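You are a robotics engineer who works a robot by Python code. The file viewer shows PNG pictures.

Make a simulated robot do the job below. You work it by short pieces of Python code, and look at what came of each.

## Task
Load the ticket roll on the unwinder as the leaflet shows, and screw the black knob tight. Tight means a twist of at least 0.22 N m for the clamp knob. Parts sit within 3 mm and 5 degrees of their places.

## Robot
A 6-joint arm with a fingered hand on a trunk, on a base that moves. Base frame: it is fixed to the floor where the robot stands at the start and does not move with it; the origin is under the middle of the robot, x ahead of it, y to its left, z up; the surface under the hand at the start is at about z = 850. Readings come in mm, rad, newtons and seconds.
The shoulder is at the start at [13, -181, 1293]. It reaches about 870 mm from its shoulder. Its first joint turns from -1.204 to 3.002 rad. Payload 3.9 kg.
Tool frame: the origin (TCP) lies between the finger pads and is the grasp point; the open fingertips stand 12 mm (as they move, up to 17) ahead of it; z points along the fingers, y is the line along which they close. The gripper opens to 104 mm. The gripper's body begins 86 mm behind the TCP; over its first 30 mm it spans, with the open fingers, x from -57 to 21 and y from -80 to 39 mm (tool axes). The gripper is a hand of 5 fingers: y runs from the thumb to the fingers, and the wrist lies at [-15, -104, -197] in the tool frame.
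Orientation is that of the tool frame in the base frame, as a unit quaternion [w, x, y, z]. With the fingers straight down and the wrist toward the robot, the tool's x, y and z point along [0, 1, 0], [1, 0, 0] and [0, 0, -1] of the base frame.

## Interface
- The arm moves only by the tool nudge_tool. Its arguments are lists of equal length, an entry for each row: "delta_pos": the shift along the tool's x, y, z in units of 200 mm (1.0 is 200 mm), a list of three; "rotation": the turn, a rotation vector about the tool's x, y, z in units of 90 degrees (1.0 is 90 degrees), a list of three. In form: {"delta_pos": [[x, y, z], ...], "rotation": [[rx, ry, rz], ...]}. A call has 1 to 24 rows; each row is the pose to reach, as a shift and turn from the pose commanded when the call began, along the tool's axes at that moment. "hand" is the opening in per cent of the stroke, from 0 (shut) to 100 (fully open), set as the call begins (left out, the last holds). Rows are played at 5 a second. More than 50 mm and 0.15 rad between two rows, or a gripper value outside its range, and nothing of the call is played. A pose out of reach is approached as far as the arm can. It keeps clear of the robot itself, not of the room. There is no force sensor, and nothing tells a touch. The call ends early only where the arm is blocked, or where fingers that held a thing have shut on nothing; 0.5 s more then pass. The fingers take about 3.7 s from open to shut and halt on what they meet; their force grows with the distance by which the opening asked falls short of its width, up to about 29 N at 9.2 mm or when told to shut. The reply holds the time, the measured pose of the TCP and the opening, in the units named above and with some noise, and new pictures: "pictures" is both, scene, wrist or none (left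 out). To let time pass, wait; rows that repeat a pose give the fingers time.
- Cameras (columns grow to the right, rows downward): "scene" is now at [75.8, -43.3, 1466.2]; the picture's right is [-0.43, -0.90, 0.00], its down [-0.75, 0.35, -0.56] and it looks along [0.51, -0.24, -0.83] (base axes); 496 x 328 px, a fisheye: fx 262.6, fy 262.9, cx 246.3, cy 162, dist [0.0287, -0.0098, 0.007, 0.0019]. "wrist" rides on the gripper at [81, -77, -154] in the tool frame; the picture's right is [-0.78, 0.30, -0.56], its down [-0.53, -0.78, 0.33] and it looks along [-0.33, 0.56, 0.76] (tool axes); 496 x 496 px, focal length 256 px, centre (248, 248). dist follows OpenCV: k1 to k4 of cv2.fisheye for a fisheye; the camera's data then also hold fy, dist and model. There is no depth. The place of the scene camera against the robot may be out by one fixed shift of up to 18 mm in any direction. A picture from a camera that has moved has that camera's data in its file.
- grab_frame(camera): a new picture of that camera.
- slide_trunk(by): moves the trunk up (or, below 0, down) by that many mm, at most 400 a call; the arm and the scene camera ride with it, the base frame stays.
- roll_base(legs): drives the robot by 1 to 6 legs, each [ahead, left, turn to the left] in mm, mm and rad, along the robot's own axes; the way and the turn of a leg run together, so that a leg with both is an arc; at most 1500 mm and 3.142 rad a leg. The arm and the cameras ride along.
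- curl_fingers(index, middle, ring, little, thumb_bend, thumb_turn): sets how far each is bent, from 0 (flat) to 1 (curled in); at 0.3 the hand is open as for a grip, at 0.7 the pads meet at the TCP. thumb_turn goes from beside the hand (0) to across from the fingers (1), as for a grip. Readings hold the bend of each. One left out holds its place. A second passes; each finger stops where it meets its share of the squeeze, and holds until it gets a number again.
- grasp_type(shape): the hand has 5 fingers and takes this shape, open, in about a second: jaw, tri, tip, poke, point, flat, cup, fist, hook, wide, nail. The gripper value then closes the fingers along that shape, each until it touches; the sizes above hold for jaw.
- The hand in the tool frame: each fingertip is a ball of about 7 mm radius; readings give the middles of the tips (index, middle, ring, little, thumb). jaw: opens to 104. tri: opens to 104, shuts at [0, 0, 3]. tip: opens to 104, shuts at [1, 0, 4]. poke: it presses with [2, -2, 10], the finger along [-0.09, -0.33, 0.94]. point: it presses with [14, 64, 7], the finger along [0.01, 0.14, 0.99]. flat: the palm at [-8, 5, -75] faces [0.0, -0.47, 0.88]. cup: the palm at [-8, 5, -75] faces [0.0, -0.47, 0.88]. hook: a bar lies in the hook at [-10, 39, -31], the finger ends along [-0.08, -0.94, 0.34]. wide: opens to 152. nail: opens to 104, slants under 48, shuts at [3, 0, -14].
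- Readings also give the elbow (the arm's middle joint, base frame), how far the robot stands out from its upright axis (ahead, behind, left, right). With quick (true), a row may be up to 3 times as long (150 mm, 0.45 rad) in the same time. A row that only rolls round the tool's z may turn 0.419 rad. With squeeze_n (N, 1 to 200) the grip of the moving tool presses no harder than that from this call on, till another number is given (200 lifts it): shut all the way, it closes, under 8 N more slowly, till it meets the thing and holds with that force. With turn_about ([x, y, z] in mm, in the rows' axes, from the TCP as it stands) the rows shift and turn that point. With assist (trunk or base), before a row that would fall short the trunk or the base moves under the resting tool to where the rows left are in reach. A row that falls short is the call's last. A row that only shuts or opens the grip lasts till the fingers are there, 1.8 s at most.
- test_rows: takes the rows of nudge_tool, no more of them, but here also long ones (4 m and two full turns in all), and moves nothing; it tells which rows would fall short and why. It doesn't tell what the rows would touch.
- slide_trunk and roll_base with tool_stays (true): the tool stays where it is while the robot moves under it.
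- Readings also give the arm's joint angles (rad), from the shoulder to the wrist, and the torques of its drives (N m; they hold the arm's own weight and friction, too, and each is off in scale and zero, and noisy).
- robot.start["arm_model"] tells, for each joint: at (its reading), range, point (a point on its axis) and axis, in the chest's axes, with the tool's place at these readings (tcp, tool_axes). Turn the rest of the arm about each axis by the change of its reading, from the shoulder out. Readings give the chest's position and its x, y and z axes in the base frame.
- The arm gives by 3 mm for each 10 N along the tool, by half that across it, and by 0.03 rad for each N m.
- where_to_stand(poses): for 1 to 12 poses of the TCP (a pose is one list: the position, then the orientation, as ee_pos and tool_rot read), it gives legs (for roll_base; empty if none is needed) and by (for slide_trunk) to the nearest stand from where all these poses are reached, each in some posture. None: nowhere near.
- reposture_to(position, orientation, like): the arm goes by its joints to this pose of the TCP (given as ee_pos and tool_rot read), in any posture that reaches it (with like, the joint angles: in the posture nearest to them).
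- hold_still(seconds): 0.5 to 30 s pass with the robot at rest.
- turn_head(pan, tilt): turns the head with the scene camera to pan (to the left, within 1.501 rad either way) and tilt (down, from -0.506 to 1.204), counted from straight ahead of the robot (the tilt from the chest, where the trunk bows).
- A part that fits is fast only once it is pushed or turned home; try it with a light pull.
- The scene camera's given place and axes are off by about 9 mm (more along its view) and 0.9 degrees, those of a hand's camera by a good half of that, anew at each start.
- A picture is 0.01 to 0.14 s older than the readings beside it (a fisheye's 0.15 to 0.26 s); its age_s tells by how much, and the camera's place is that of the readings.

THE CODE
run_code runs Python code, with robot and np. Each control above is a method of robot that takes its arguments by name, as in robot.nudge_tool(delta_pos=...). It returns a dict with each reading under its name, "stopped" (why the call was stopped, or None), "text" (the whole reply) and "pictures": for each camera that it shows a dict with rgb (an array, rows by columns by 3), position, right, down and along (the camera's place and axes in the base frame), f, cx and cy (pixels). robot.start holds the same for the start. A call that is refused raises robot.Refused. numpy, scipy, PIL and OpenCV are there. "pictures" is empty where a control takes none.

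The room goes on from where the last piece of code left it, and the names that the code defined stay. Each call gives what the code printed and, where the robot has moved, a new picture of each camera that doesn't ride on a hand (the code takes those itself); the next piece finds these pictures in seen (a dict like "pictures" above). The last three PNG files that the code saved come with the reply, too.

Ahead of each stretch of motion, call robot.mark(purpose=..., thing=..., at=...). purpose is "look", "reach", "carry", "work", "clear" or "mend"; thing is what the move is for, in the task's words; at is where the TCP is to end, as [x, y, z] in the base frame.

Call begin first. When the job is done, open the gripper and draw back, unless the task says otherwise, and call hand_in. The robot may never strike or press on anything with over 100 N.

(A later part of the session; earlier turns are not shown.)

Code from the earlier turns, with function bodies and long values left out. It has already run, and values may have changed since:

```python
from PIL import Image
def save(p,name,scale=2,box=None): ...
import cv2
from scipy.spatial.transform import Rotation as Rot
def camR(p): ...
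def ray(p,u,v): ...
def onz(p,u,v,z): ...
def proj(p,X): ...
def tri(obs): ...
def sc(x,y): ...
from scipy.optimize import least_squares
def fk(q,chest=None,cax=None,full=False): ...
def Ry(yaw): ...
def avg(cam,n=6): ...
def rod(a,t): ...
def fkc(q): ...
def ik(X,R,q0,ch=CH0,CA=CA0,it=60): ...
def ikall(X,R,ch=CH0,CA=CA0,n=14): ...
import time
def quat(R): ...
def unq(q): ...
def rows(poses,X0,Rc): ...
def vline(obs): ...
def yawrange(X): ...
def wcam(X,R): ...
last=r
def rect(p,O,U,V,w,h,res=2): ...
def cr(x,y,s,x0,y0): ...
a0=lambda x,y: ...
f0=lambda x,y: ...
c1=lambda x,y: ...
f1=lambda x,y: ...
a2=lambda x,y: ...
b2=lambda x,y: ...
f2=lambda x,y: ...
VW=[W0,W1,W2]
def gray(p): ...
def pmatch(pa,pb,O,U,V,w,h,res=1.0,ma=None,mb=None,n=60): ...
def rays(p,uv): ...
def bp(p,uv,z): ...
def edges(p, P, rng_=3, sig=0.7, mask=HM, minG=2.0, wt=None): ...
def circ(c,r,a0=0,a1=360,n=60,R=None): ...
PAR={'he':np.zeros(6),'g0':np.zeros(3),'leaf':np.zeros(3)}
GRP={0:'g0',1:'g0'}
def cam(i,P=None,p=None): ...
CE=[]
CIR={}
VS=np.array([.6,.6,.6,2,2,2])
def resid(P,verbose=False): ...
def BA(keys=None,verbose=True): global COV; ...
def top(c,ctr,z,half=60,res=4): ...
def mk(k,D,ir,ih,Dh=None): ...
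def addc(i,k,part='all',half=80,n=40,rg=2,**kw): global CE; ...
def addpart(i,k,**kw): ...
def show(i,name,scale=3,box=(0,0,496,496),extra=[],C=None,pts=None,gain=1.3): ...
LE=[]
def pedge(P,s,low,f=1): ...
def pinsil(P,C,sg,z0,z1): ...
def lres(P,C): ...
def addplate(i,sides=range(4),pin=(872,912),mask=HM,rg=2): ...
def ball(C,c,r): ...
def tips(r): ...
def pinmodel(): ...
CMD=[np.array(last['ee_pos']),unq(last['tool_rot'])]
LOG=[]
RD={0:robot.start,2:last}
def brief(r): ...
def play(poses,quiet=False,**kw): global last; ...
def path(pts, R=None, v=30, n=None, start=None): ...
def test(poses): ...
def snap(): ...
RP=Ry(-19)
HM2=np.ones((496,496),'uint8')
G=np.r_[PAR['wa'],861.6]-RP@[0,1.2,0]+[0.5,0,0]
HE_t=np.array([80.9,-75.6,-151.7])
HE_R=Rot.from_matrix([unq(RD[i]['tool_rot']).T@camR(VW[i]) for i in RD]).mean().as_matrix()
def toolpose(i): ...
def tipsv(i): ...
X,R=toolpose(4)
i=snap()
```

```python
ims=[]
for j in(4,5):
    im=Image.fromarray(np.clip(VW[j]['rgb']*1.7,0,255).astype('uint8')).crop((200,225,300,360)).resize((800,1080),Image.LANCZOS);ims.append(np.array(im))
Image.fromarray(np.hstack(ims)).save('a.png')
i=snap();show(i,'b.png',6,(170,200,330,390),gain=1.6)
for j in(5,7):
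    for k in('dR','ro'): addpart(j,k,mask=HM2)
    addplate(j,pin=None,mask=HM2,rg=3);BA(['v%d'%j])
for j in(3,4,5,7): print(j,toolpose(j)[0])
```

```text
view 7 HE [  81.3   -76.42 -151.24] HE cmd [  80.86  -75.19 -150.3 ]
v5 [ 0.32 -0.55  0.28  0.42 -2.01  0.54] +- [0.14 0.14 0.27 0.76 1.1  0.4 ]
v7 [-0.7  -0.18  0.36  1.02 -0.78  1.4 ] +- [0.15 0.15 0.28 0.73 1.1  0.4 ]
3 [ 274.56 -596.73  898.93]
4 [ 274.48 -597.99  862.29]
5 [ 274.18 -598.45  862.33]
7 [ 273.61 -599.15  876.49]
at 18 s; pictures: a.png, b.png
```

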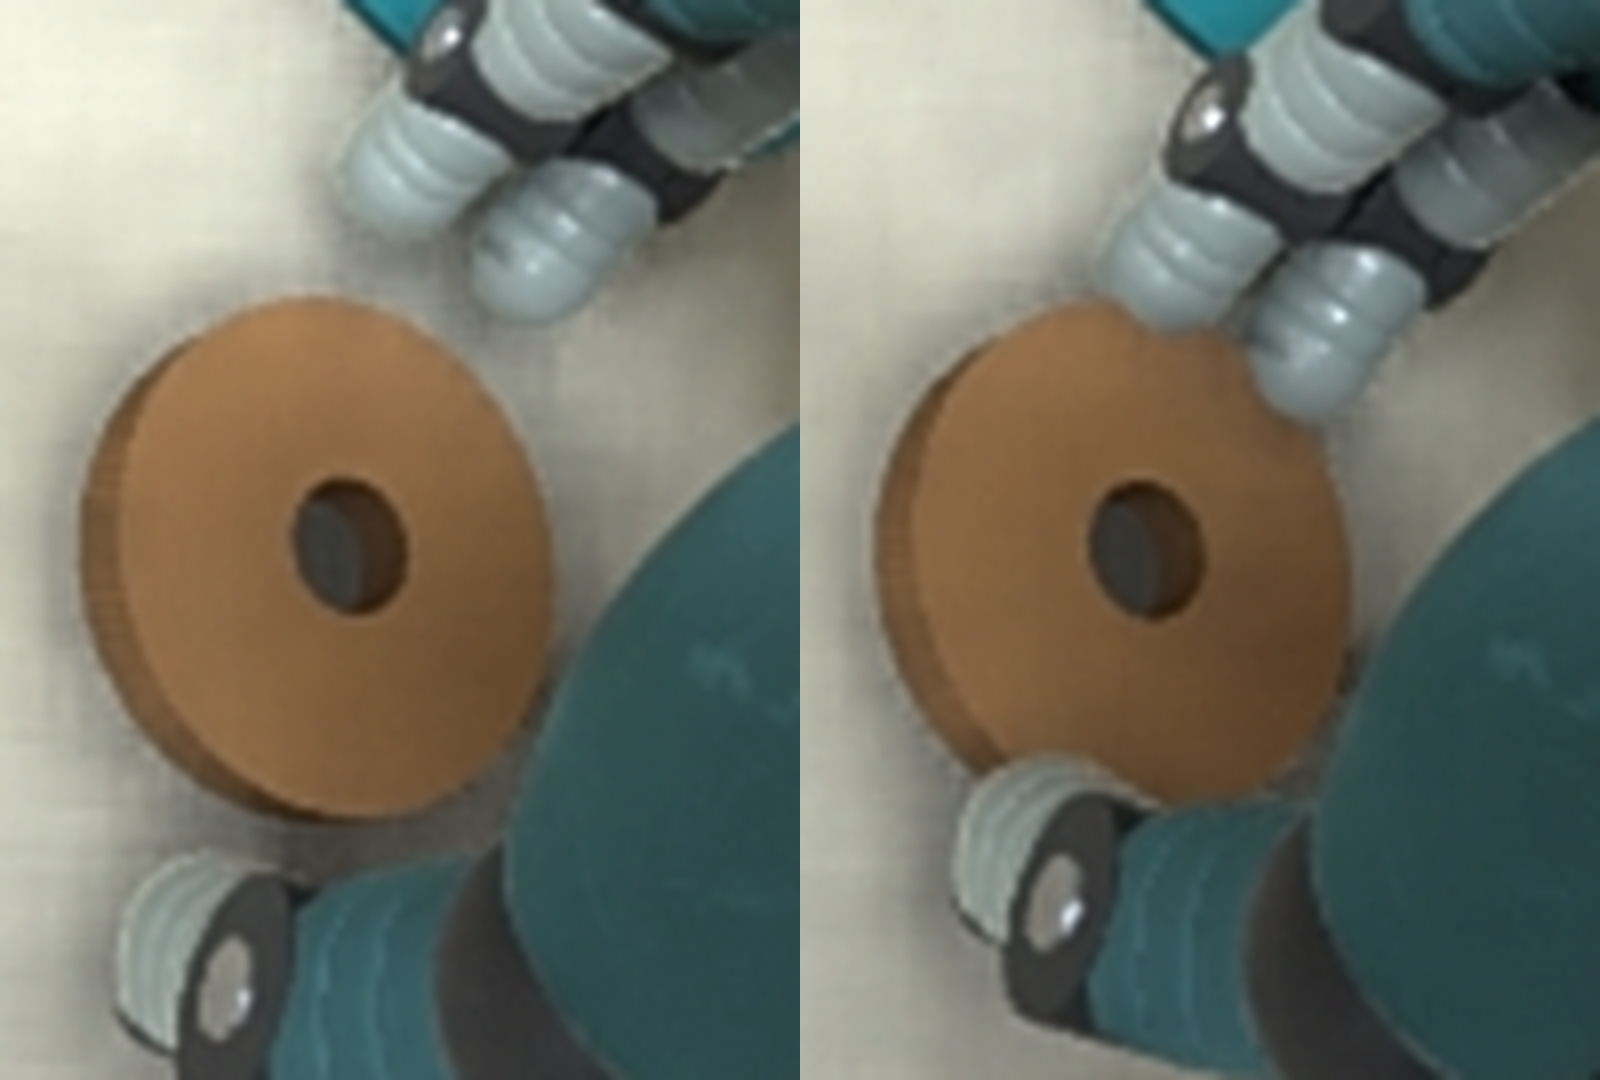

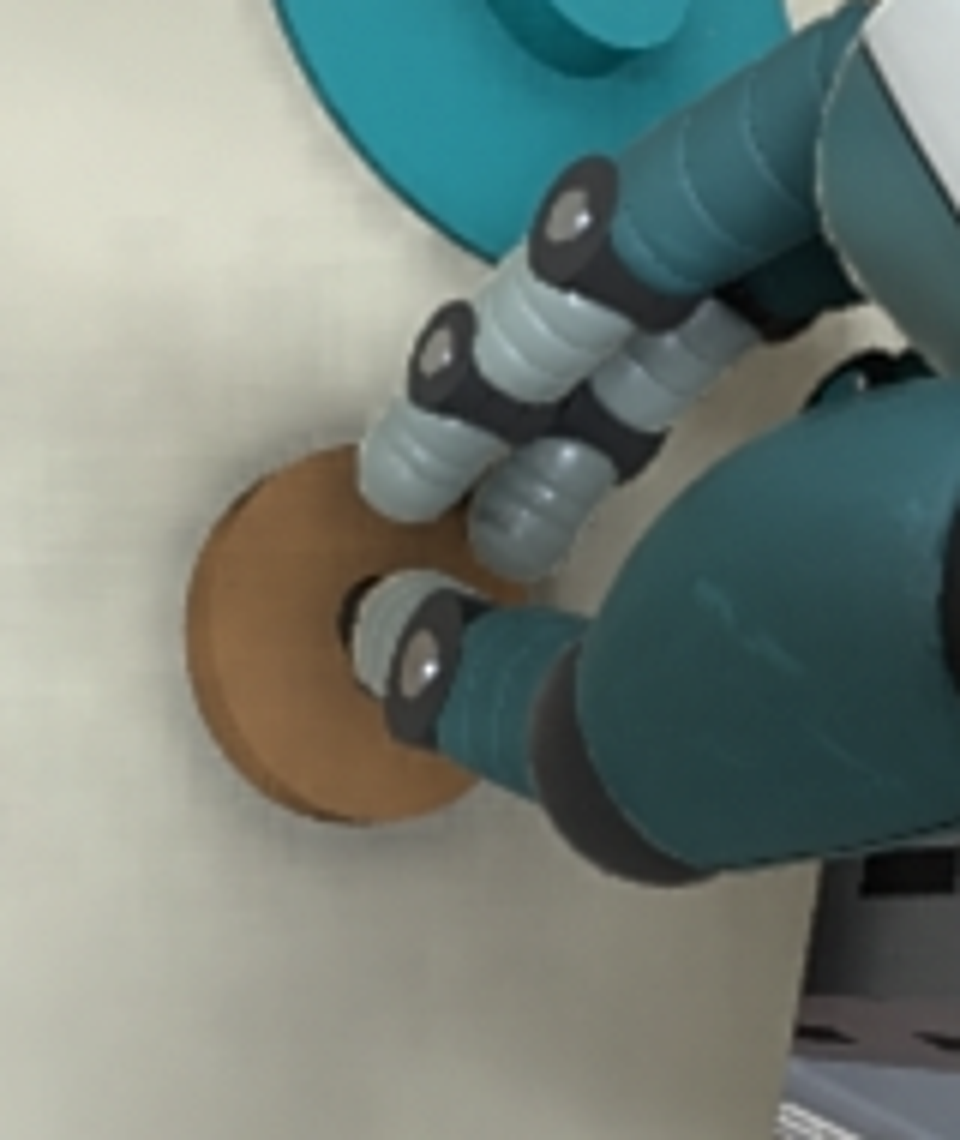

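```python
def toolcam(i):
    C=cam(i);X,R=toolpose(i);return dict(C,position=R.T@(C['position']-X),right=R.T@C['right'],down=R.T@C['down'],along=R.T@C['along'])
ims=[]
for j in(2,3,5,7):
    T=toolcam(j);T['rgb']=np.clip(T['rgb']*1.7,0,255).astype('uint8');row=[]
    for x0,f in((0,4),(9.5,4),(8.4,0),(16,0)):
        t=np.array(RD[j]['fingertips'][f]) if j!=7 else np.array([0,-8,3.] if f==4 else [8,7,4.])
        im=rect(T,[x0,t[1]-30,t[2]-40],[0,1,0],[0,0,1],60,60,6).copy()
        cv2.circle(im,(180,240),42,(255,255,0),1);cv2.line(im,(0,int(240+(12-t[2])*6)),(360,int(240+(12-t[2])*6)),(255,0,0),1);row.append(im)
    ims.append(np.hstack(row))
Image.fromarray(np.vstack(ims)).save('a.png')
save(avg('scene'),'b.png',10,(270,60,370,160))
```

```text
at 18 s; pictures: a.png, b.png
```

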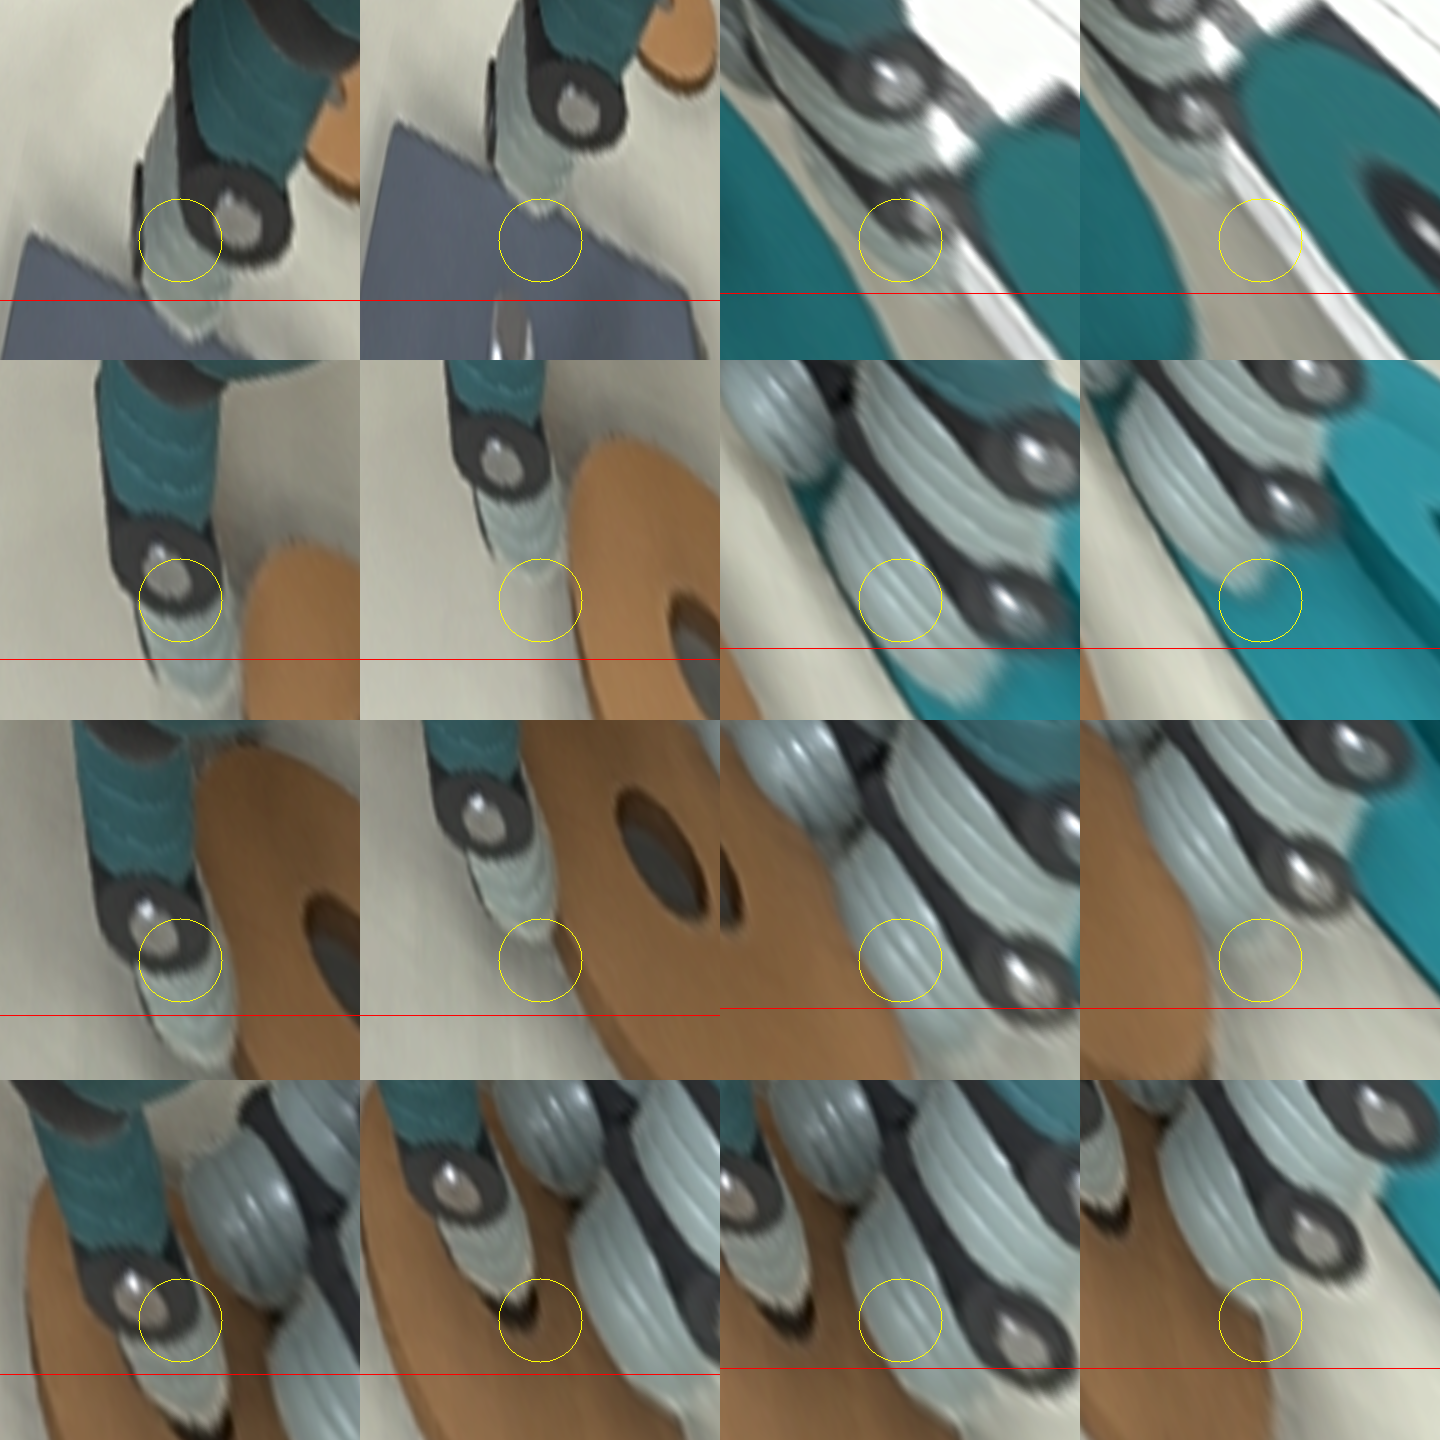

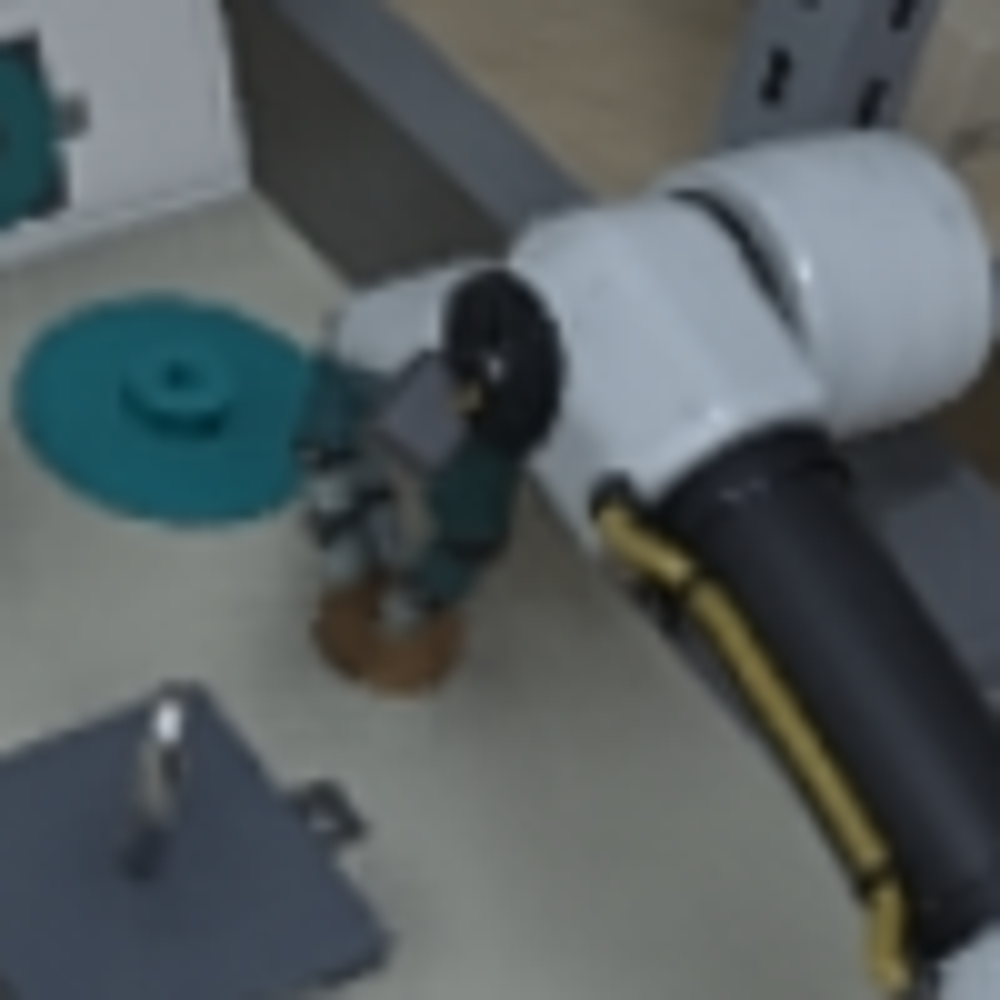

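```python
def rimres(C,E,c,r,Rp=np.eye(3)):
    n=Rp[:,2];d=rays(C,E);X=C['position']+d*(((c-C['position'])@n)/(d@n))[:,None];d=X-c;Y=c+d*(r/np.linalg.norm(d,axis=1))[:,None];T=np.cross(n,d)*1e-3
    y=proj(C,Y);t=proj(C,Y+T)-y;t/=np.linalg.norm(t,axis=1)[:,None];return (E-y)[:,0]*t[:,1]-(E-y)[:,1]*t[:,0]
def fitpart(i,c0,rings,mask=None,free=(1,1,1,1,1),name='a.png',rgs=(4,2,1.2,1.2),box=None,zsig=None,extra=[],tilt0=(0,0),scale=None):
    # rings: (radius, height over the part's underside, 'all'|'near'|'far'); c0: middle of the underside
    C=cam(i);x=np.r_[c0,tilt0].astype(float);fr=np.array(free,bool);RR=lambda x:Rot.from_rotvec(np.radians([x[3],x[4],0])).as_matrix()
    for rg in rgs:
        Es=[]
        for r,h,part in rings:
            c=x[:3]+RR(x)[:,2]*h;d=C['position']-c;a=np.degrees(np.arctan2(d[1],d[0]));hf=max(np.degrees(np.arccos(min(1,r/np.hypot(*d[:2]))))-5,5)
            a0_,a1_={'all':(0,354),'near':(a-hf,a+hf),'far':(a+hf+15,a+345-hf)}[part] if isinstance(part,str) else part
            Es.append(edges(C,circ(c,r,a0_,a1_,max(12,int(r*(a1_-a0_)/120)),RR(x)),rg,mask=mask,minG=1.5))
        def f(v):
            y=x.copy();y[fr]=v;return np.concatenate([rimres(C,E,y[:3]+RR(y)[:,2]*h,r,RR(y)) for (r,h,_),E in zip(rings,Es) if len(E)]+[[0 if zsig is None else .3*(y[2]-c0[2])/zsig]])
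        s=least_squares(f,x[fr],loss='cauchy',f_scale=.3*rg/1.2);x[fr]=s.x
    print('fit',x,'+-',.3*np.sqrt(np.diag(np.linalg.pinv(s.jac.T@s.jac))),'n',[len(E) for E in Es],'mad',np.median(np.abs(s.fun)).round(2))
    if name:
        cs=[circ(x[:3]+RR(x)[:,2]*h,r,R=RR(x)) for r,h,_ in rings];uv=proj(C,np.vstack(cs))
        if box is None: box=tuple(int(v) for v in np.clip(np.r_[uv.min(0)-40,uv.max(0)+40],0,496))
        show(-1,name,scale or min(7,1000//max(box[2]-box[0],box[3]-box[1])),box,cs+extra,C,[E for E in Es if len(E)],gain=1.6)
    return x
WR=[(23.9,7.6,'all'),(23.9,0,'near'),(6.17,7.6,'all')]
xw=fitpart(7,np.r_[PAR['wa'],PAR['zt']]+RP@[0,-7,0],[(23.9,7.6,(20,190)),(23.9,0,'near')],free=(1,1,0,0,0))
CMD[:]=[toolpose(7)[0],unq(last['tool_rot'])]
RW=RP@Rot.from_rotvec(np.radians([-2.2,-1.0,0])).as_matrix()
print('tips z rel',(np.array(RD[5]['fingertips'])[[0,1,4]]@RW.T)[:,2])
G=np.r_[xw[:2],874]-RP@[0,.5,0]
robot.mark(purpose='mend',thing='washer',at=[G[0],G[1],860])
play(path([G],RW,n=9),hand=54);i=snap()
for k in('dR','ro'): addpart(i,k,mask=HM2)
addplate(i,pin=None,mask=HM2,rg=3);BA(['v%d'%i]);print(toolpose(i)[0],CMD[0])
xw=fitpart(i,xw[:3],WR,free=(1,1,0,0,0),extra=[ball(cam(i),t,7) for t in tipsv(i)])
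```

```text
fit [ 266.79 -597.02  849.67    0.      0.  ] +- [0.11 0.1 ] n [30, 14] mad 0.32
tips z rel [-3.06 -3.23 -3.93]
t 19.8 stop None ee [267.5, -597.2, 872.7] cmd [ 266.31 -596.86  874.  ] rot err [-0.03 -0.02 -0.12] w 56.0 
 tips [[8.2, 34.8, 4.5], [-9.3, 34.5, 3.3], [-25.0, -7.1, -55.7], [-36.7, -8.6, -61.7], [0.0, -36.7, 3.2]] bend [0.48, 0.48, 0.95, 0.96, 0.49, 1.0] 
 q [0.15, 0.731, 0.0, 1.553, 0.716, -1.011, -0.01] tau [10.55, 12.3, -0.19, 5.76, -0.8, 0.86, 0.02] chest [-70.7, 19.1, 1292.7]
view 8 HE [  80.67  -78.18 -153.51] HE cmd [  80.99  -76.88 -152.1 ]
v8 [ 0.94 -0.94 -0.78  2.32  0.16  1.71] +- [0.14 0.14 0.29 0.71 1.07 0.4 ]
[ 266.25 -597.02  873.45] [ 266.31 -596.86  874.  ]
fit [ 267.61 -600.37  849.67    0.      0.  ] +- [0.04 0.04] n [69, 28, 18] mad 0.11
at 20 s; pictures: scene, a.png
```

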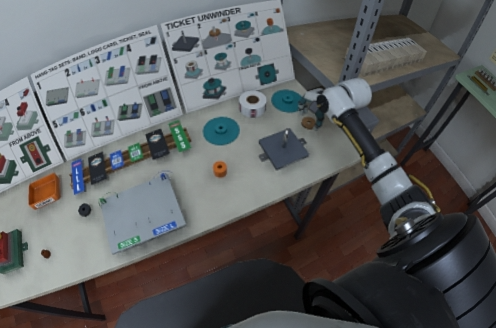

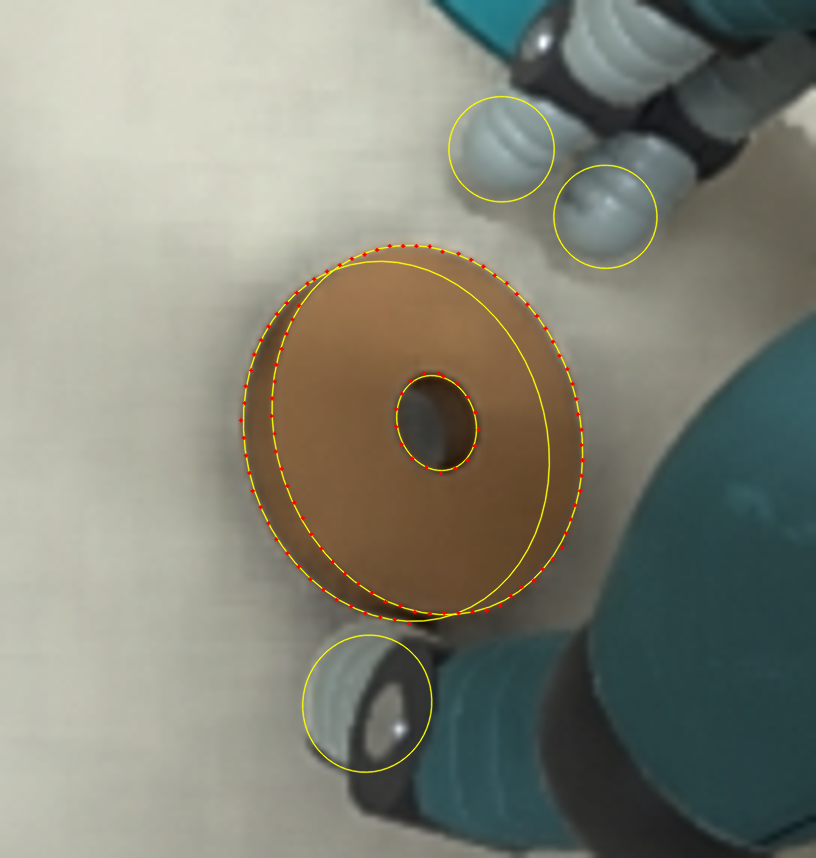

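```python
def regv(i,parts=('dR','ro'),mask=HM2,sides=range(4),pin=None):
    for it in range(2):
        for k in parts: addpart(i,k,mask=mask)
        addplate(i,sides,pin=pin,mask=mask,rg=3-it);BAv(i)
    print('v',PAR['v%d'%i],'tool',toolpose(i)[0],'cmd',CMD[0],'rot',np.degrees(Rot.from_matrix(toolpose(i)[1]@CMD[1].T).as_rotvec()))
def BAv(i):
    ce=[x for x in CE if x[0]==i];le=[x for x in LE if x[0]==i]
    def f(v):
        P=dict(PAR);P['v%d'%i]=v;C=cam(i,P);out=[v/VS]
        for _,k,E in ce: out.append(rimres(C,E,*CIR[k](P))/.4)
        for _,kind,s,low,E in le:
            L=pedge(P,s,low)[0] if kind=='pl' else pinsil(P,C,s,870,920)
            y=proj(C,L);t=y[1]-y[0];t/=np.linalg.norm(t);out.append(((E-y[0])[:,0]*t[1]-(E-y[0])[:,1]*t[0])/.5)
        return np.concatenate(out)
    PAR['v%d'%i]=least_squares(f,PAR['v%d'%i],loss='soft_l1',f_scale=1.5).x
G=np.r_[xw[:2],859.3]-RP@[0,-.5,0]
play(path([G+[0,0,8],G],v=6));i=snap();regv(i)
xw2=fitpart(i,xw[:3],WR,free=(1,1,0,0,0),extra=[ball(cam(i),t,7) for t in tipsv(i)])
print(tipsv(i)[[0,1,4]])
```

```text
t 21.1 stop None ee [268.6, -601.9, 862.4] cmd [ 268.08 -600.53  859.3 ] rot err [-0.03 -0.02 -0.12] w 56.9 
 tips [[8.2, 34.8, 4.5], [-9.3, 34.5, 3.3], [-25.0, -7.1, -55.7], [-36.7, -8.6, -61.7], [0.0, -36.7, 3.2]] bend [0.48, 0.48, 0.95, 0.96, 0.48, 1.0] 
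 q [0.175, 0.707, 0.0, 1.499, 0.712, -0.997, -0.051] tau [7.68, 9.06, 0.05, 3.44, -0.54, 0.21, -0.17] chest [-69.7, 20.9, 1292.8]
view 9 HE [  82.14  -77.64 -153.02] HE cmd [  81.19  -76.47 -155.99]
v [ 0.79 -0.88 -0.01 -0.97 -1.4   1.73] tool [ 268.01 -600.52  863.39] cmd [ 268.08 -600.53  859.3 ] rot [ 0.1  -0.05 -0.07]
fit [ 267.58 -600.36  849.67    0.      0.  ] +- [0.04 0.04] n [68, 27, 18] mad 0.1
[[ 303.71 -604.24  860.11]
 [ 297.66 -620.65  861.57]
 [ 233.45 -588.63  858.78]]
at 21 s; pictures: scene, a.png
```

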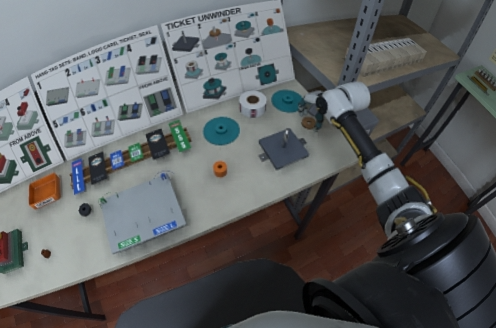

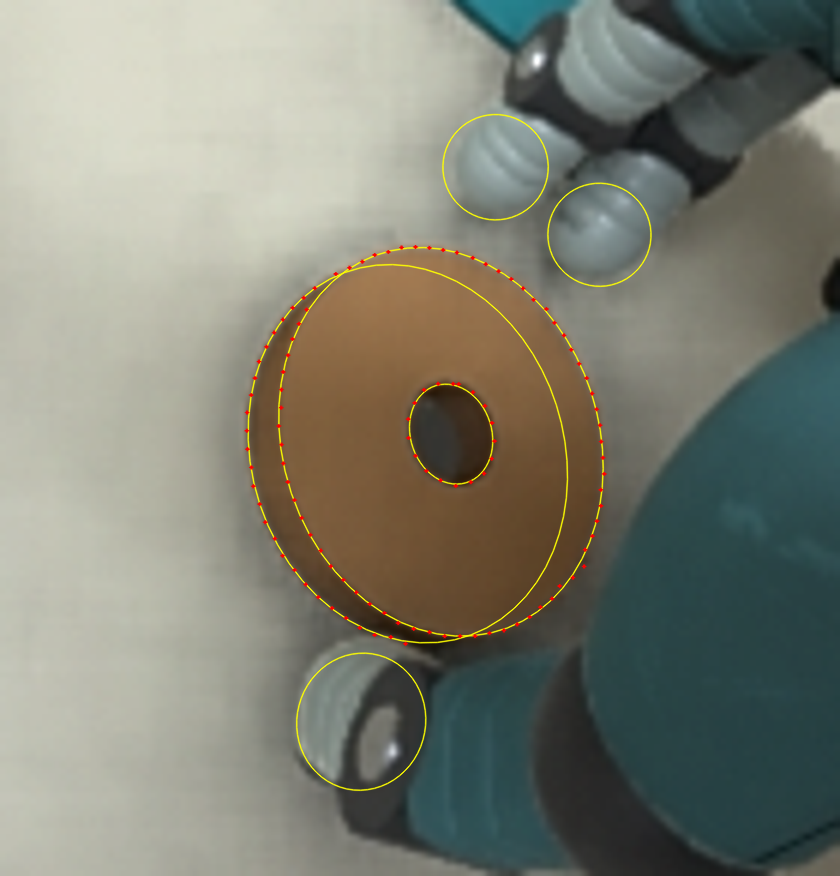

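```python
RW=RP@Rot.from_rotvec(np.radians([-0.6,0,0])).as_matrix()
G=np.r_[xw[:2],861.9]-RP@[0,-.5,0]
play(path([G],RW,n=2)+[(G,RW)]*6,hand=0,squeeze_n=3);i=snap();regv(i)
xw2=fitpart(i,xw[:3],WR,extra=[ball(cam(i),t,rr) for t,rr in zip(tipsv(i),(6.4,6.4,6,6,8.4))])
print(tipsv(i)[[0,1,4]]-xw2[:3])
save(dict(rgb=np.clip(VW[i]['rgb']*1.7,0,255)),'b.png',8,(200,225,300,360))
```

```text
t 23.6 stop None ee [266.8, -601.2, 861.6] cmd [ 268.08 -600.53  861.9 ] rot err [ 0.18 -0.01 -0.06] w 41.6 
 tips [[9.3, 25.2, 4.1], [-8.0, 25.2, 3.5], [-25.1, -6.3, -60.9], [-36.9, -7.7, -66.2], [0.1, -33.0, 3.0]] bend [0.56, 0.57, 0.99, 1.0, 0.53, 1.0] 
 q [0.194, 0.707, 0.0, 1.484, 0.735, -1.03, -0.059] tau [10.64, 10.94, -0.06, 5.3, -0.74, 0.59, -0.05] chest [-69.9, 19.7, 1291.6]
view 10 HE [  82.45  -76.06 -153.28] HE cmd [  81.01  -76.83 -153.31]
v [ 0.28 -0.94 -1.05  0.42 -0.92  0.29] tool [ 267.23 -600.59  862.21] cmd [ 268.08 -600.53  861.9 ] rot [ 0.18 -0.1  -0.15]
fit [ 265.82 -599.78  850.05   -0.32    0.26] +- [0.13 0.24 0.37 0.38 0.45] n [65, 26, 18] mad 0.17
[[ 28.32  -0.3    8.37]
 [ 22.64 -16.64   8.91]
 [-29.69  10.1    8.79]]
at 24 s; pictures: scene, a.png, b.png
```

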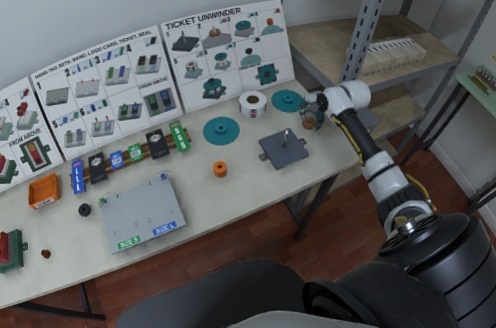

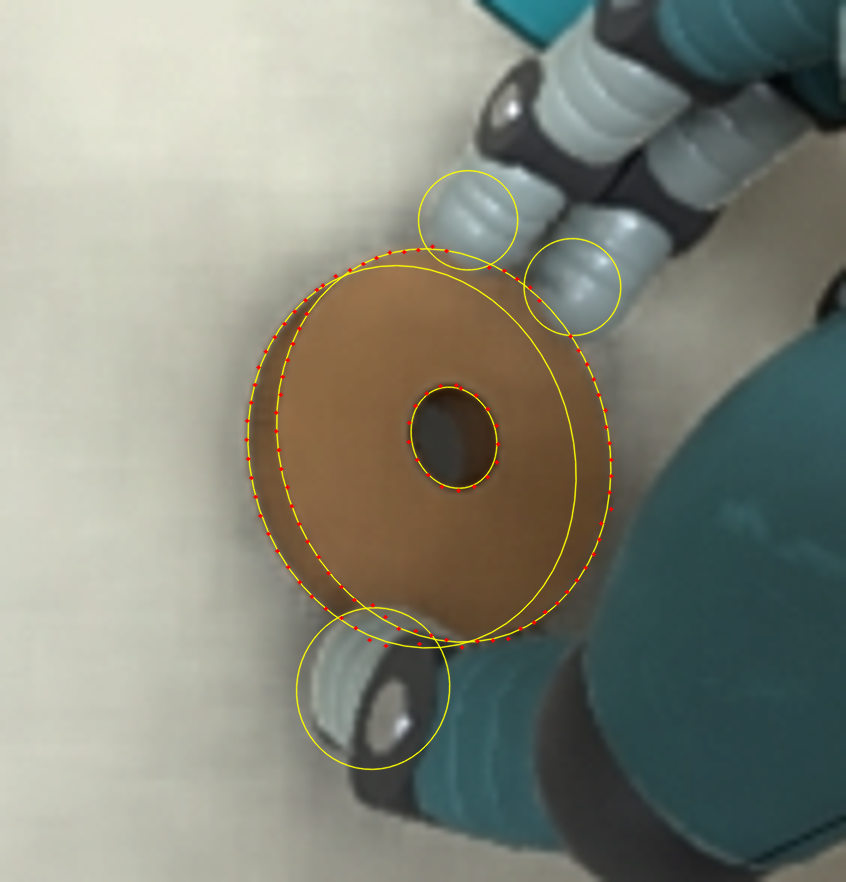

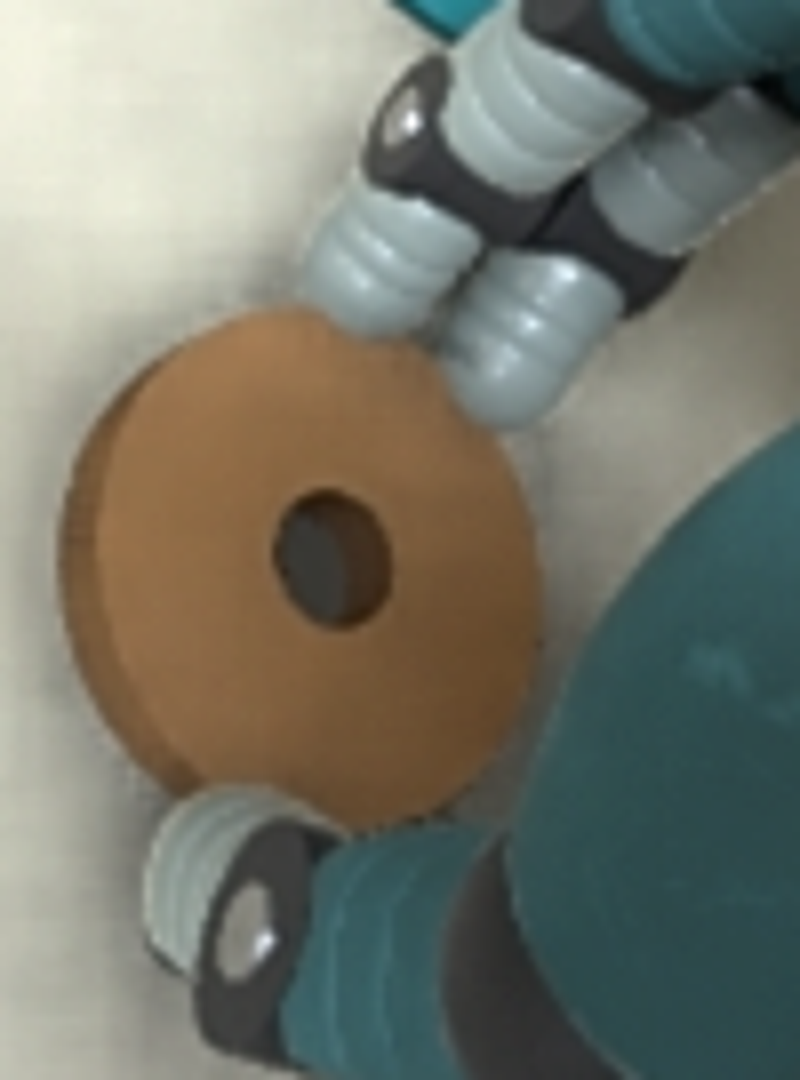

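```python
def intool(i,x):
    X,R=toolpose(i);return R.T@(x[:3]-X),R.T@Rot.from_rotvec(np.radians([x[3],x[4],0])).as_matrix()[:,2]
def fromtool(i,h):
    X,R=toolpose(i);n=R@h[1];return np.r_[X+R@h[0],np.degrees([-n[1],n[0]])]
held=intool(10,xw2);print(held)
robot.mark(purpose='carry',thing='washer',at=[*PAR['pin'].round(),877])
play(path([CMD[0]+[0,0,12]],n=4));i=snap();regv(i)
x=fitpart(i,fromtool(i,held)[:3],WR,extra=[ball(cam(i),t,rr) for t,rr in zip(tipsv(i),(6.4,6.4,6,6,8.4))]);print(intool(i,x))
```

```text
(array([ 0.26, -1.74, 12.14]), array([ 0.01,  0.01, -1.  ]))
t 24.7 stop None ee [267.3, -601.6, 873.4] cmd [ 268.08 -600.53  873.9 ] rot err [ 0.09 -0.07 -0.06] w 41.6 
 tips [[9.3, 25.2, 4.1], [-8.0, 25.2, 3.5], [-25.1, -6.3, -60.9], [-36.9, -7.7, -66.2], [0.1, -33.0, 3.0]] bend [0.56, 0.57, 0.99, 1.0, 0.53, 1.0] 
 q [0.187, 0.726, 0.0, 1.513, 0.742, -1.045, -0.037] tau [10.72, 12.14, 0.1, 5.72, -0.73, 0.65, 0.05] chest [-69.7, 19.3, 1291.5]
view 11 HE [  81.83  -77.7  -150.82] HE cmd [  80.36  -78.12 -150.43]
v [ 1.03 -0.79  0.    0.61 -1.25  0.47] tool [ 266.87 -600.72  872.5 ] cmd [ 268.08 -600.53  873.9 ] rot [ 0.15 -0.21 -0.14]
fit [ 265.17 -599.31  861.18    0.43    0.6 ] +- [0.14 0.25 0.4  0.43 0.5 ] n [60, 26, 18] mad 0.2
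(array([ 0.73, -2.22, 11.3 ]), array([ 0.  ,  0.03, -1.  ]))
at 25 s; pictures: scene, a.png
```

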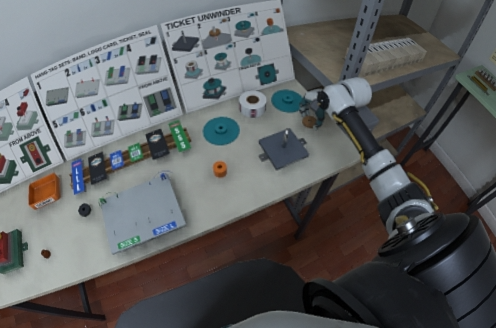

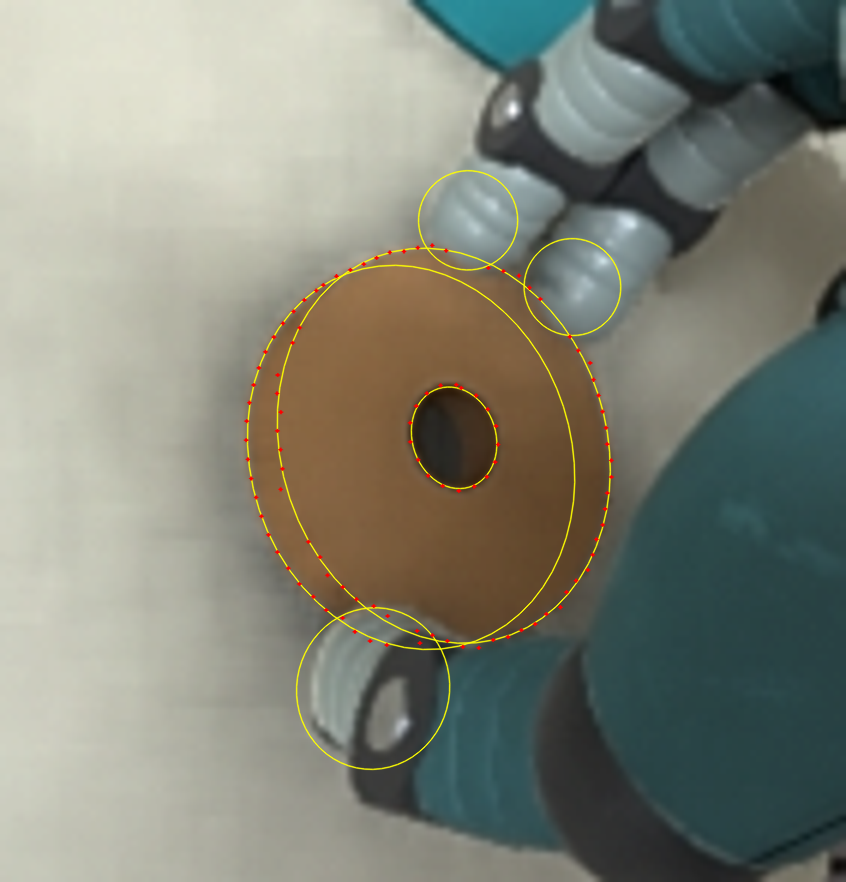

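```python
PT_=lambda:PAR['zt'][0]+PAR['Dp'][3]
T=np.r_[PAR['pin'],PT_()+11]-RW@held[0];S=CMD[0]
ps=path([[S[0],S[1],985],[T[0],T[1]-25,992],T],v=20)
print(len(ps),np.array([p[0] for p in ps]).round().tolist())
if test(ps):
    play(ps);i=snap()
    def hmask(i,x,r,h,base=HM2):
        m=base.copy();uv=proj(cam(i),np.vstack([circ(x[:3],r+3),circ(x[:3]+[0,0,h],r+3)]));cv2.fillConvexPoly(m,cv2.convexHull(uv.astype(np.int32)),0);return m
    x=fromtool(i,held);m=hmask(i,x,24,8);regv(i,('dL','dR','ro'),m,pin=(870,915))
    x=fitpart(i,fromtool(i,held)[:3],WR,extra=pinmodel());print(intool(i,x),fromtool(i,held),PAR['pin'])
    show(i,'b.png',2,pts=[x[4] for x in LE if x[0]==i],extra=pinmodel())
```

```text
12 [[268.0, -600.0, 882.0], [268.0, -599.0, 896.0], [268.0, -595.0, 912.0], [267.0, -588.0, 930.0], [266.0, -575.0, 948.0], [264.0, -558.0, 962.0], [262.0, -538.0, 972.0], [261.0, -517.0, 977.0], [259.0, -498.0, 978.0], [258.0, -481.0, 975.0], [257.0, -469.0, 970.0], [257.0, -462.0, 965.0]]
every row is in reach
t 27.5 stop None ee [258.3, -460.8, 963.7] cmd [ 257.16 -462.35  965.13] rot err [-0.03 -0.3  -0.22] w 41.6 
 tips [[9.3, 25.2, 4.1], [-8.0, 25.2, 3.5], [-25.1, -6.3, -60.9], [-36.9, -7.7, -66.2], [0.1, -33.0, 3.0]] bend [0.56, 0.57, 0.99, 1.0, 0.53, 1.0] 
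 q [0.012, 0.719, 0.0, 2.14, 0.557, -1.377, 0.377] tau [9.05, 9.45, 0.02, 4.93, -1.02, 0.59, -0.01] chest [-69.9, 20.1, 1291.5]
view 12 HE [  79.89  -77.61 -153.53] HE cmd [  81.85  -77.54 -151.79]
v [ 0.89 -0.16  0.16  0.29  2.41 -1.22] tool [ 256.45 -460.98  965.34] cmd [ 257.16 -462.35  965.13] rot [ 0.08 -0.13 -0.24]
fit [ 254.98 -459.64  953.73    0.55   -0.4 ] +- [0.14 0.29 0.44 0.42 0.48] n [63, 24, 18] mad 0.19
(array([ 0.76, -1.97, 11.59]), array([-0.01,  0.01, -1.  ])) [ 255.04 -460.18  953.17   -0.42    0.23] [ 255.73 -461.58]
at 28 s; pictures: scene, a.png, b.png
```

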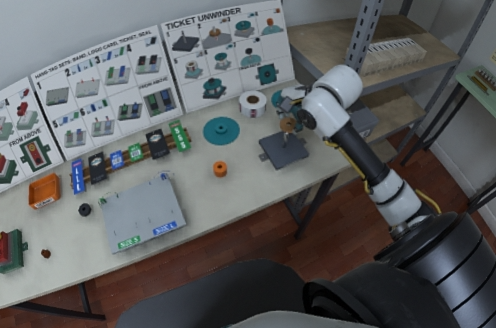

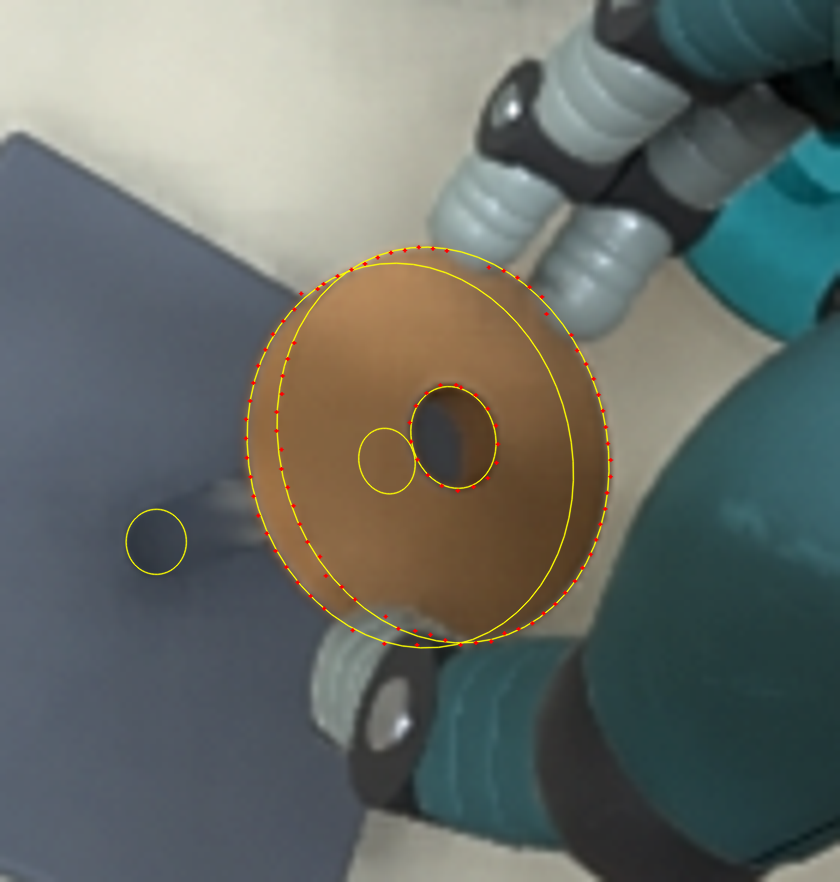

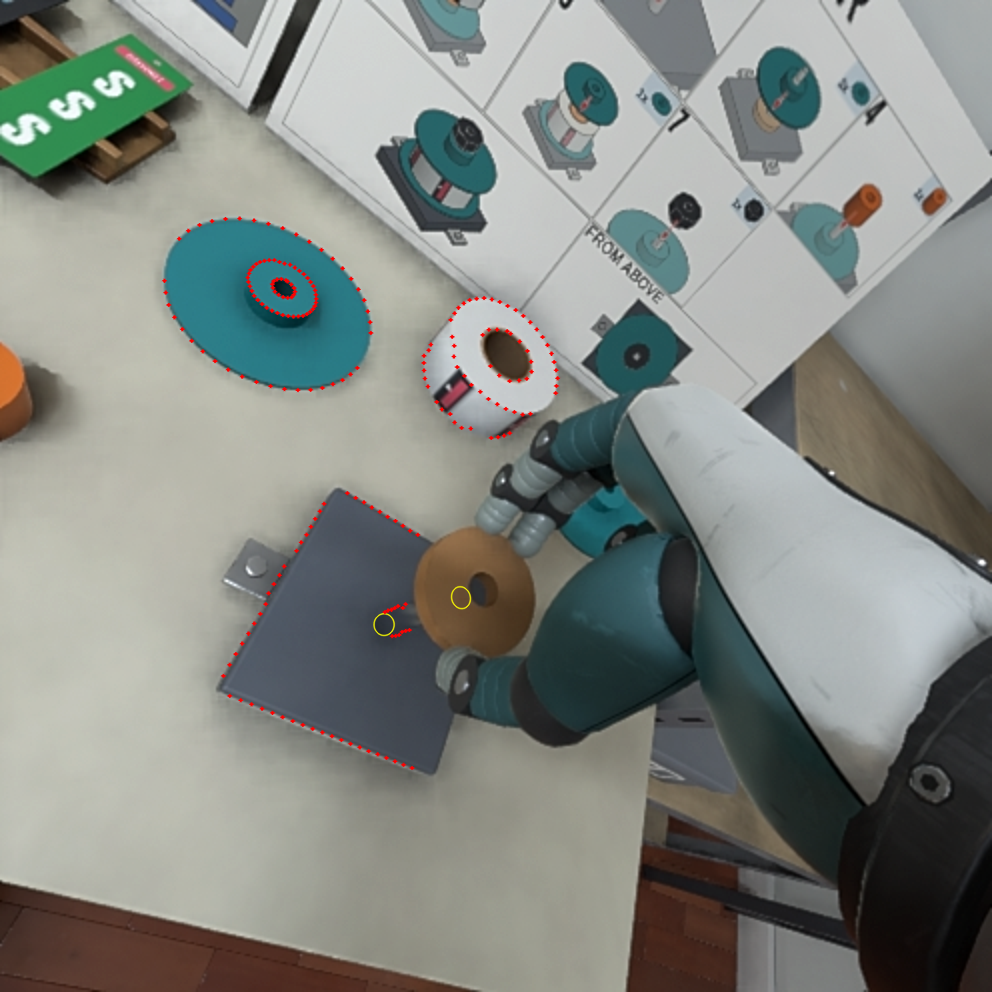

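```python
VS=np.array([.8,.8,.8,1.7,1.7,1.7])
t=time.time();BA();print(time.time()-t)
xw2=fitpart(10,np.r_[xw2[:2],PAR['zt']],[(PAR['Dw'][0],PAR['Dw'][1],'all'),(PAR['Dw'][0],0,'near'),(PAR['Dd'][4],PAR['Dw'][1],'all')],free=(1,1,0,0,0),name=None);held=intool(10,xw2);print(held,fromtool(12,held),PAR['pin'])
for j in range(3,13): print(j,toolpose(j)[0]-[l for l in LOG if l[2] is RD[j]][0][0])
```

```text
he [  2.8    1.07   1.06 -14.44  -4.72  -3.73] +- [2.23 2.21 2.18 1.87 1.32 2.52]
g0 [-0.08 -0.18 -0.41] +- [1.08 1.05 1.23]
leaf [-9.19 -0.01 -0.01] +- [2.44 0.   0.  ]
v0 [ 0.05 -0.09  0.23 -0.65  1.36 -0.49] +- [0.7  0.68 0.6  0.9  1.11 1.13]
v1 [-0.07  0.04  0.32 -1.9   1.13  0.43] +- [0.64 0.66 0.38 0.88 1.19 1.13]
v2 [-0.51 -0.02 -0.35  1.14  0.13 -0.01] +- [0.7  0.63 0.38 0.95 1.02 0.75]
p_lfBL [ 569.01 -344.44  854.78] +- [2.61 2.69 2.35]
p_lfc [ 494.62 -645.87  893.01] +- [2.38 3.1  2.46]
zt [849.43] +- [1.85]
dL [ 435.28 -378.73] +- [2.38 2.52]
dR [ 382.1  -631.63] +- [2.22 2.43]
ro [ 439.59 -518.79] +- [2.27 2.48]
co [ 324.95 -280.02] +- [2.51 2.53]
wa [ 274.01 -599.02] +- [2.21 2.4 ]
Dd [56.77  2.41 18.48 14.6   6.2 ] +- [0.12 0.15 0.05 0.1  0.03]
Dr [44.02 37.46 21.16] +- [0.1  0.1  0.06]
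Dc [18.36 25.61] +- [0.26 2.47]
Dw [23.79  7.81] +- [0.09 0.23]
pin [ 255.34 -461.73] +- [2.28 2.42]
Dp [-0.32 54.32 14.43 92.33  5.59] +- [0.   0.12 0.29 0.74 0.09]
v3 [-0.4   0.67 -0.01  0.15 -0.36 -0.42] +- [0.33 0.32 0.34 0.89 1.05 0.67]
v4 [ 0.05  0.08  0.47 -0.05 -1.02 -0.71] +- [0.31 0.3  0.36 0.86 1.02 0.65]
v5 [-0.06  0.04  0.42 -0.09 -1.3  -0.13] +- [0.32 0.3  0.38 0.88 1.16 0.67]
v6 [-0. -0. -0.  0.  0.  0.] +- [0.8 0.8 0.8 1.7 1.7 1.7]
v7 [-1.13  0.42  0.43  0.47 -0.31  0.69] +- [0.33 0.31 0.38 0.87 1.15 0.67]
v8 [ 0.52 -0.31 -0.85  1.57  0.34  1.03] +- [0.32 0.31 0.39 0.87 1.12 0.67]
v9 [ 0.39 -0.27  0.06 -1.49 -0.87  1.03] +- [0.32 0.3  0.38 0.86 1.1  0.66]
v10 [-0.14 -0.34 -0.99 -0.1  -0.55 -0.3 ] +- [0.32 0.3  0.39 0.85 1.11 0.66]
v11 [ 0.63 -0.17  0.08  0.01 -0.66 -0.19] +- [0.32 0.3  0.37 0.84 1.12 0.66]
v12 [ 0.55 -0.    0.09  0.38  2.76 -0.92] +- [0.5  0.44 0.42 1.1  1.43 0.89]
7.391620397567749
fit [ 265.18 -599.73  849.43    0.      0.  ] +- [0.05 0.05] n [64, 26, 18] mad 0.19
(array([-0.19, -1.69, 12.86]), array([ 0.  ,  0.01, -1.  ])) [ 254.59 -460.43  952.36   -0.07   -0.03] [ 255.34 -461.73]
3 [-1.15  0.25 -1.08]
4 [-0.09  1.31  0.79]
5 [-0.45  0.87  0.89]
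6 [ 0.   -0.35 -1.4 ]
7 [-1.03  0.17 -1.  ]
8 [-0.58  0.32 -0.55]
9 [-0.62  0.51  4.19]
10 [-1.39  0.42  0.4 ]
11 [-1.77  0.31 -1.29]
12 [-1.07  1.56  0.1 ]
at 28 s; pictures: none, as the robot has not moved
```

```python
WR=[(23.75,7.8,'all'),(23.75,0,'near'),(6.2,7.8,'all')]
x=fromtool(12,held);d=np.r_[PAR['pin'],PT_()+2]-x[:3]+[0,-.1,0]
play(path([CMD[0]+d],n=3));i=snap()
m=hmask(i,fromtool(i,held),24,8);regv(i,('dL','dR','ro'),m,pin=(870,915))
x=fitpart(i,fromtool(i,held)[:3],WR,free=(1,1,0,0,0),extra=pinmodel());e=PAR['pin']-x[:2];print('err',e)
if np.linalg.norm(e)<1.0:
    play(path([CMD[0]+np.r_[e*.7,-16]],n=6));i=snap()
    m=hmask(i,fromtool(i,held),24,8);regv(i,('dL','dR','ro'),m)
    x=fitpart(i,fromtool(i,held)[:3],WR,extra=pinmodel());print(intool(i,x),fromtool(i,held))
```

```text
t 28.6 stop None ee [258.4, -465.3, 955.0] cmd [ 257.92 -463.75  956.53] rot err [ 0.25 -0.1  -0.12] w 41.3 
 tips [[9.3, 25.2, 4.1], [-8.2, 24.2, 3.8], [-25.1, -6.3, -60.9], [-36.9, -7.7, -66.2], [1.8, -33.0, 3.1]] bend [0.56, 0.57, 0.99, 1.0, 0.54, 0.99] 
 q [0.01, 0.705, 0.0, 2.117, 0.548, -1.36, 0.358] tau [8.56, 8.81, -0.15, 5.52, -1.1, 0.66, 0.01] chest [-69.9, 19.9, 1291.5]
view 13 HE [  81.38  -77.67 -153.26] HE cmd [  79.53  -76.58 -152.08]
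v [0.66 0.78 0.15 1.38 2.39 0.42] tool [ 256.94 -463.72  956.82] cmd [ 257.92 -463.75  956.53] rot [ 0.15 -0.05 -0.22]
fit [ 255.83 -462.52  943.95    0.      0.  ] +- [0.06 0.05] n [60, 23, 18] mad 0.2
err [-0.49  0.79]
t 30.1 stop None ee [258.1, -463.7, 939.5] cmd [ 257.58 -463.19  940.53] rot err [ 0.25 -0.1   0.04] w 39.8 
 tips [[8.6, 25.8, 4.1], [-8.2, 24.2, 3.8], [-25.1, -6.3, -60.9], [-36.9, -7.7, -66.2], [1.6, -32.9, 3.1]] bend [0.56, 0.57, 0.99, 1.0, 0.52, 1.0] 
 q [-0.01, 0.668, 0.0, 2.094, 0.515, -1.332, 0.332] tau [8.13, 8.8, 0.05, 5.48, -1.11, 0.73, -0.06] chest [-69.9, 20.1, 1291.5]
view 14 HE [  82.36  -78.02 -153.16] HE cmd [  81.29  -77.45 -152.49]
v [ 0.18 -0.03  0.1   0.27  2.23 -2.39] tool [ 255.82 -461.92  941.09] cmd [ 257.58 -463.19  940.53] rot [ 0.18  0.   -0.17]
fit [ 254.13 -461.27  928.23   -1.88   -0.23] +- [0.14 0.26 0.41 0.44 0.61] n [56, 24, 9] mad 0.15
(array([ 0.02, -1.93, 12.84]), array([ 0.03, -0.01, -1.  ])) [ 254.29 -461.55  928.21    0.02    0.08]
at 30 s; pictures: scene, a.png
```

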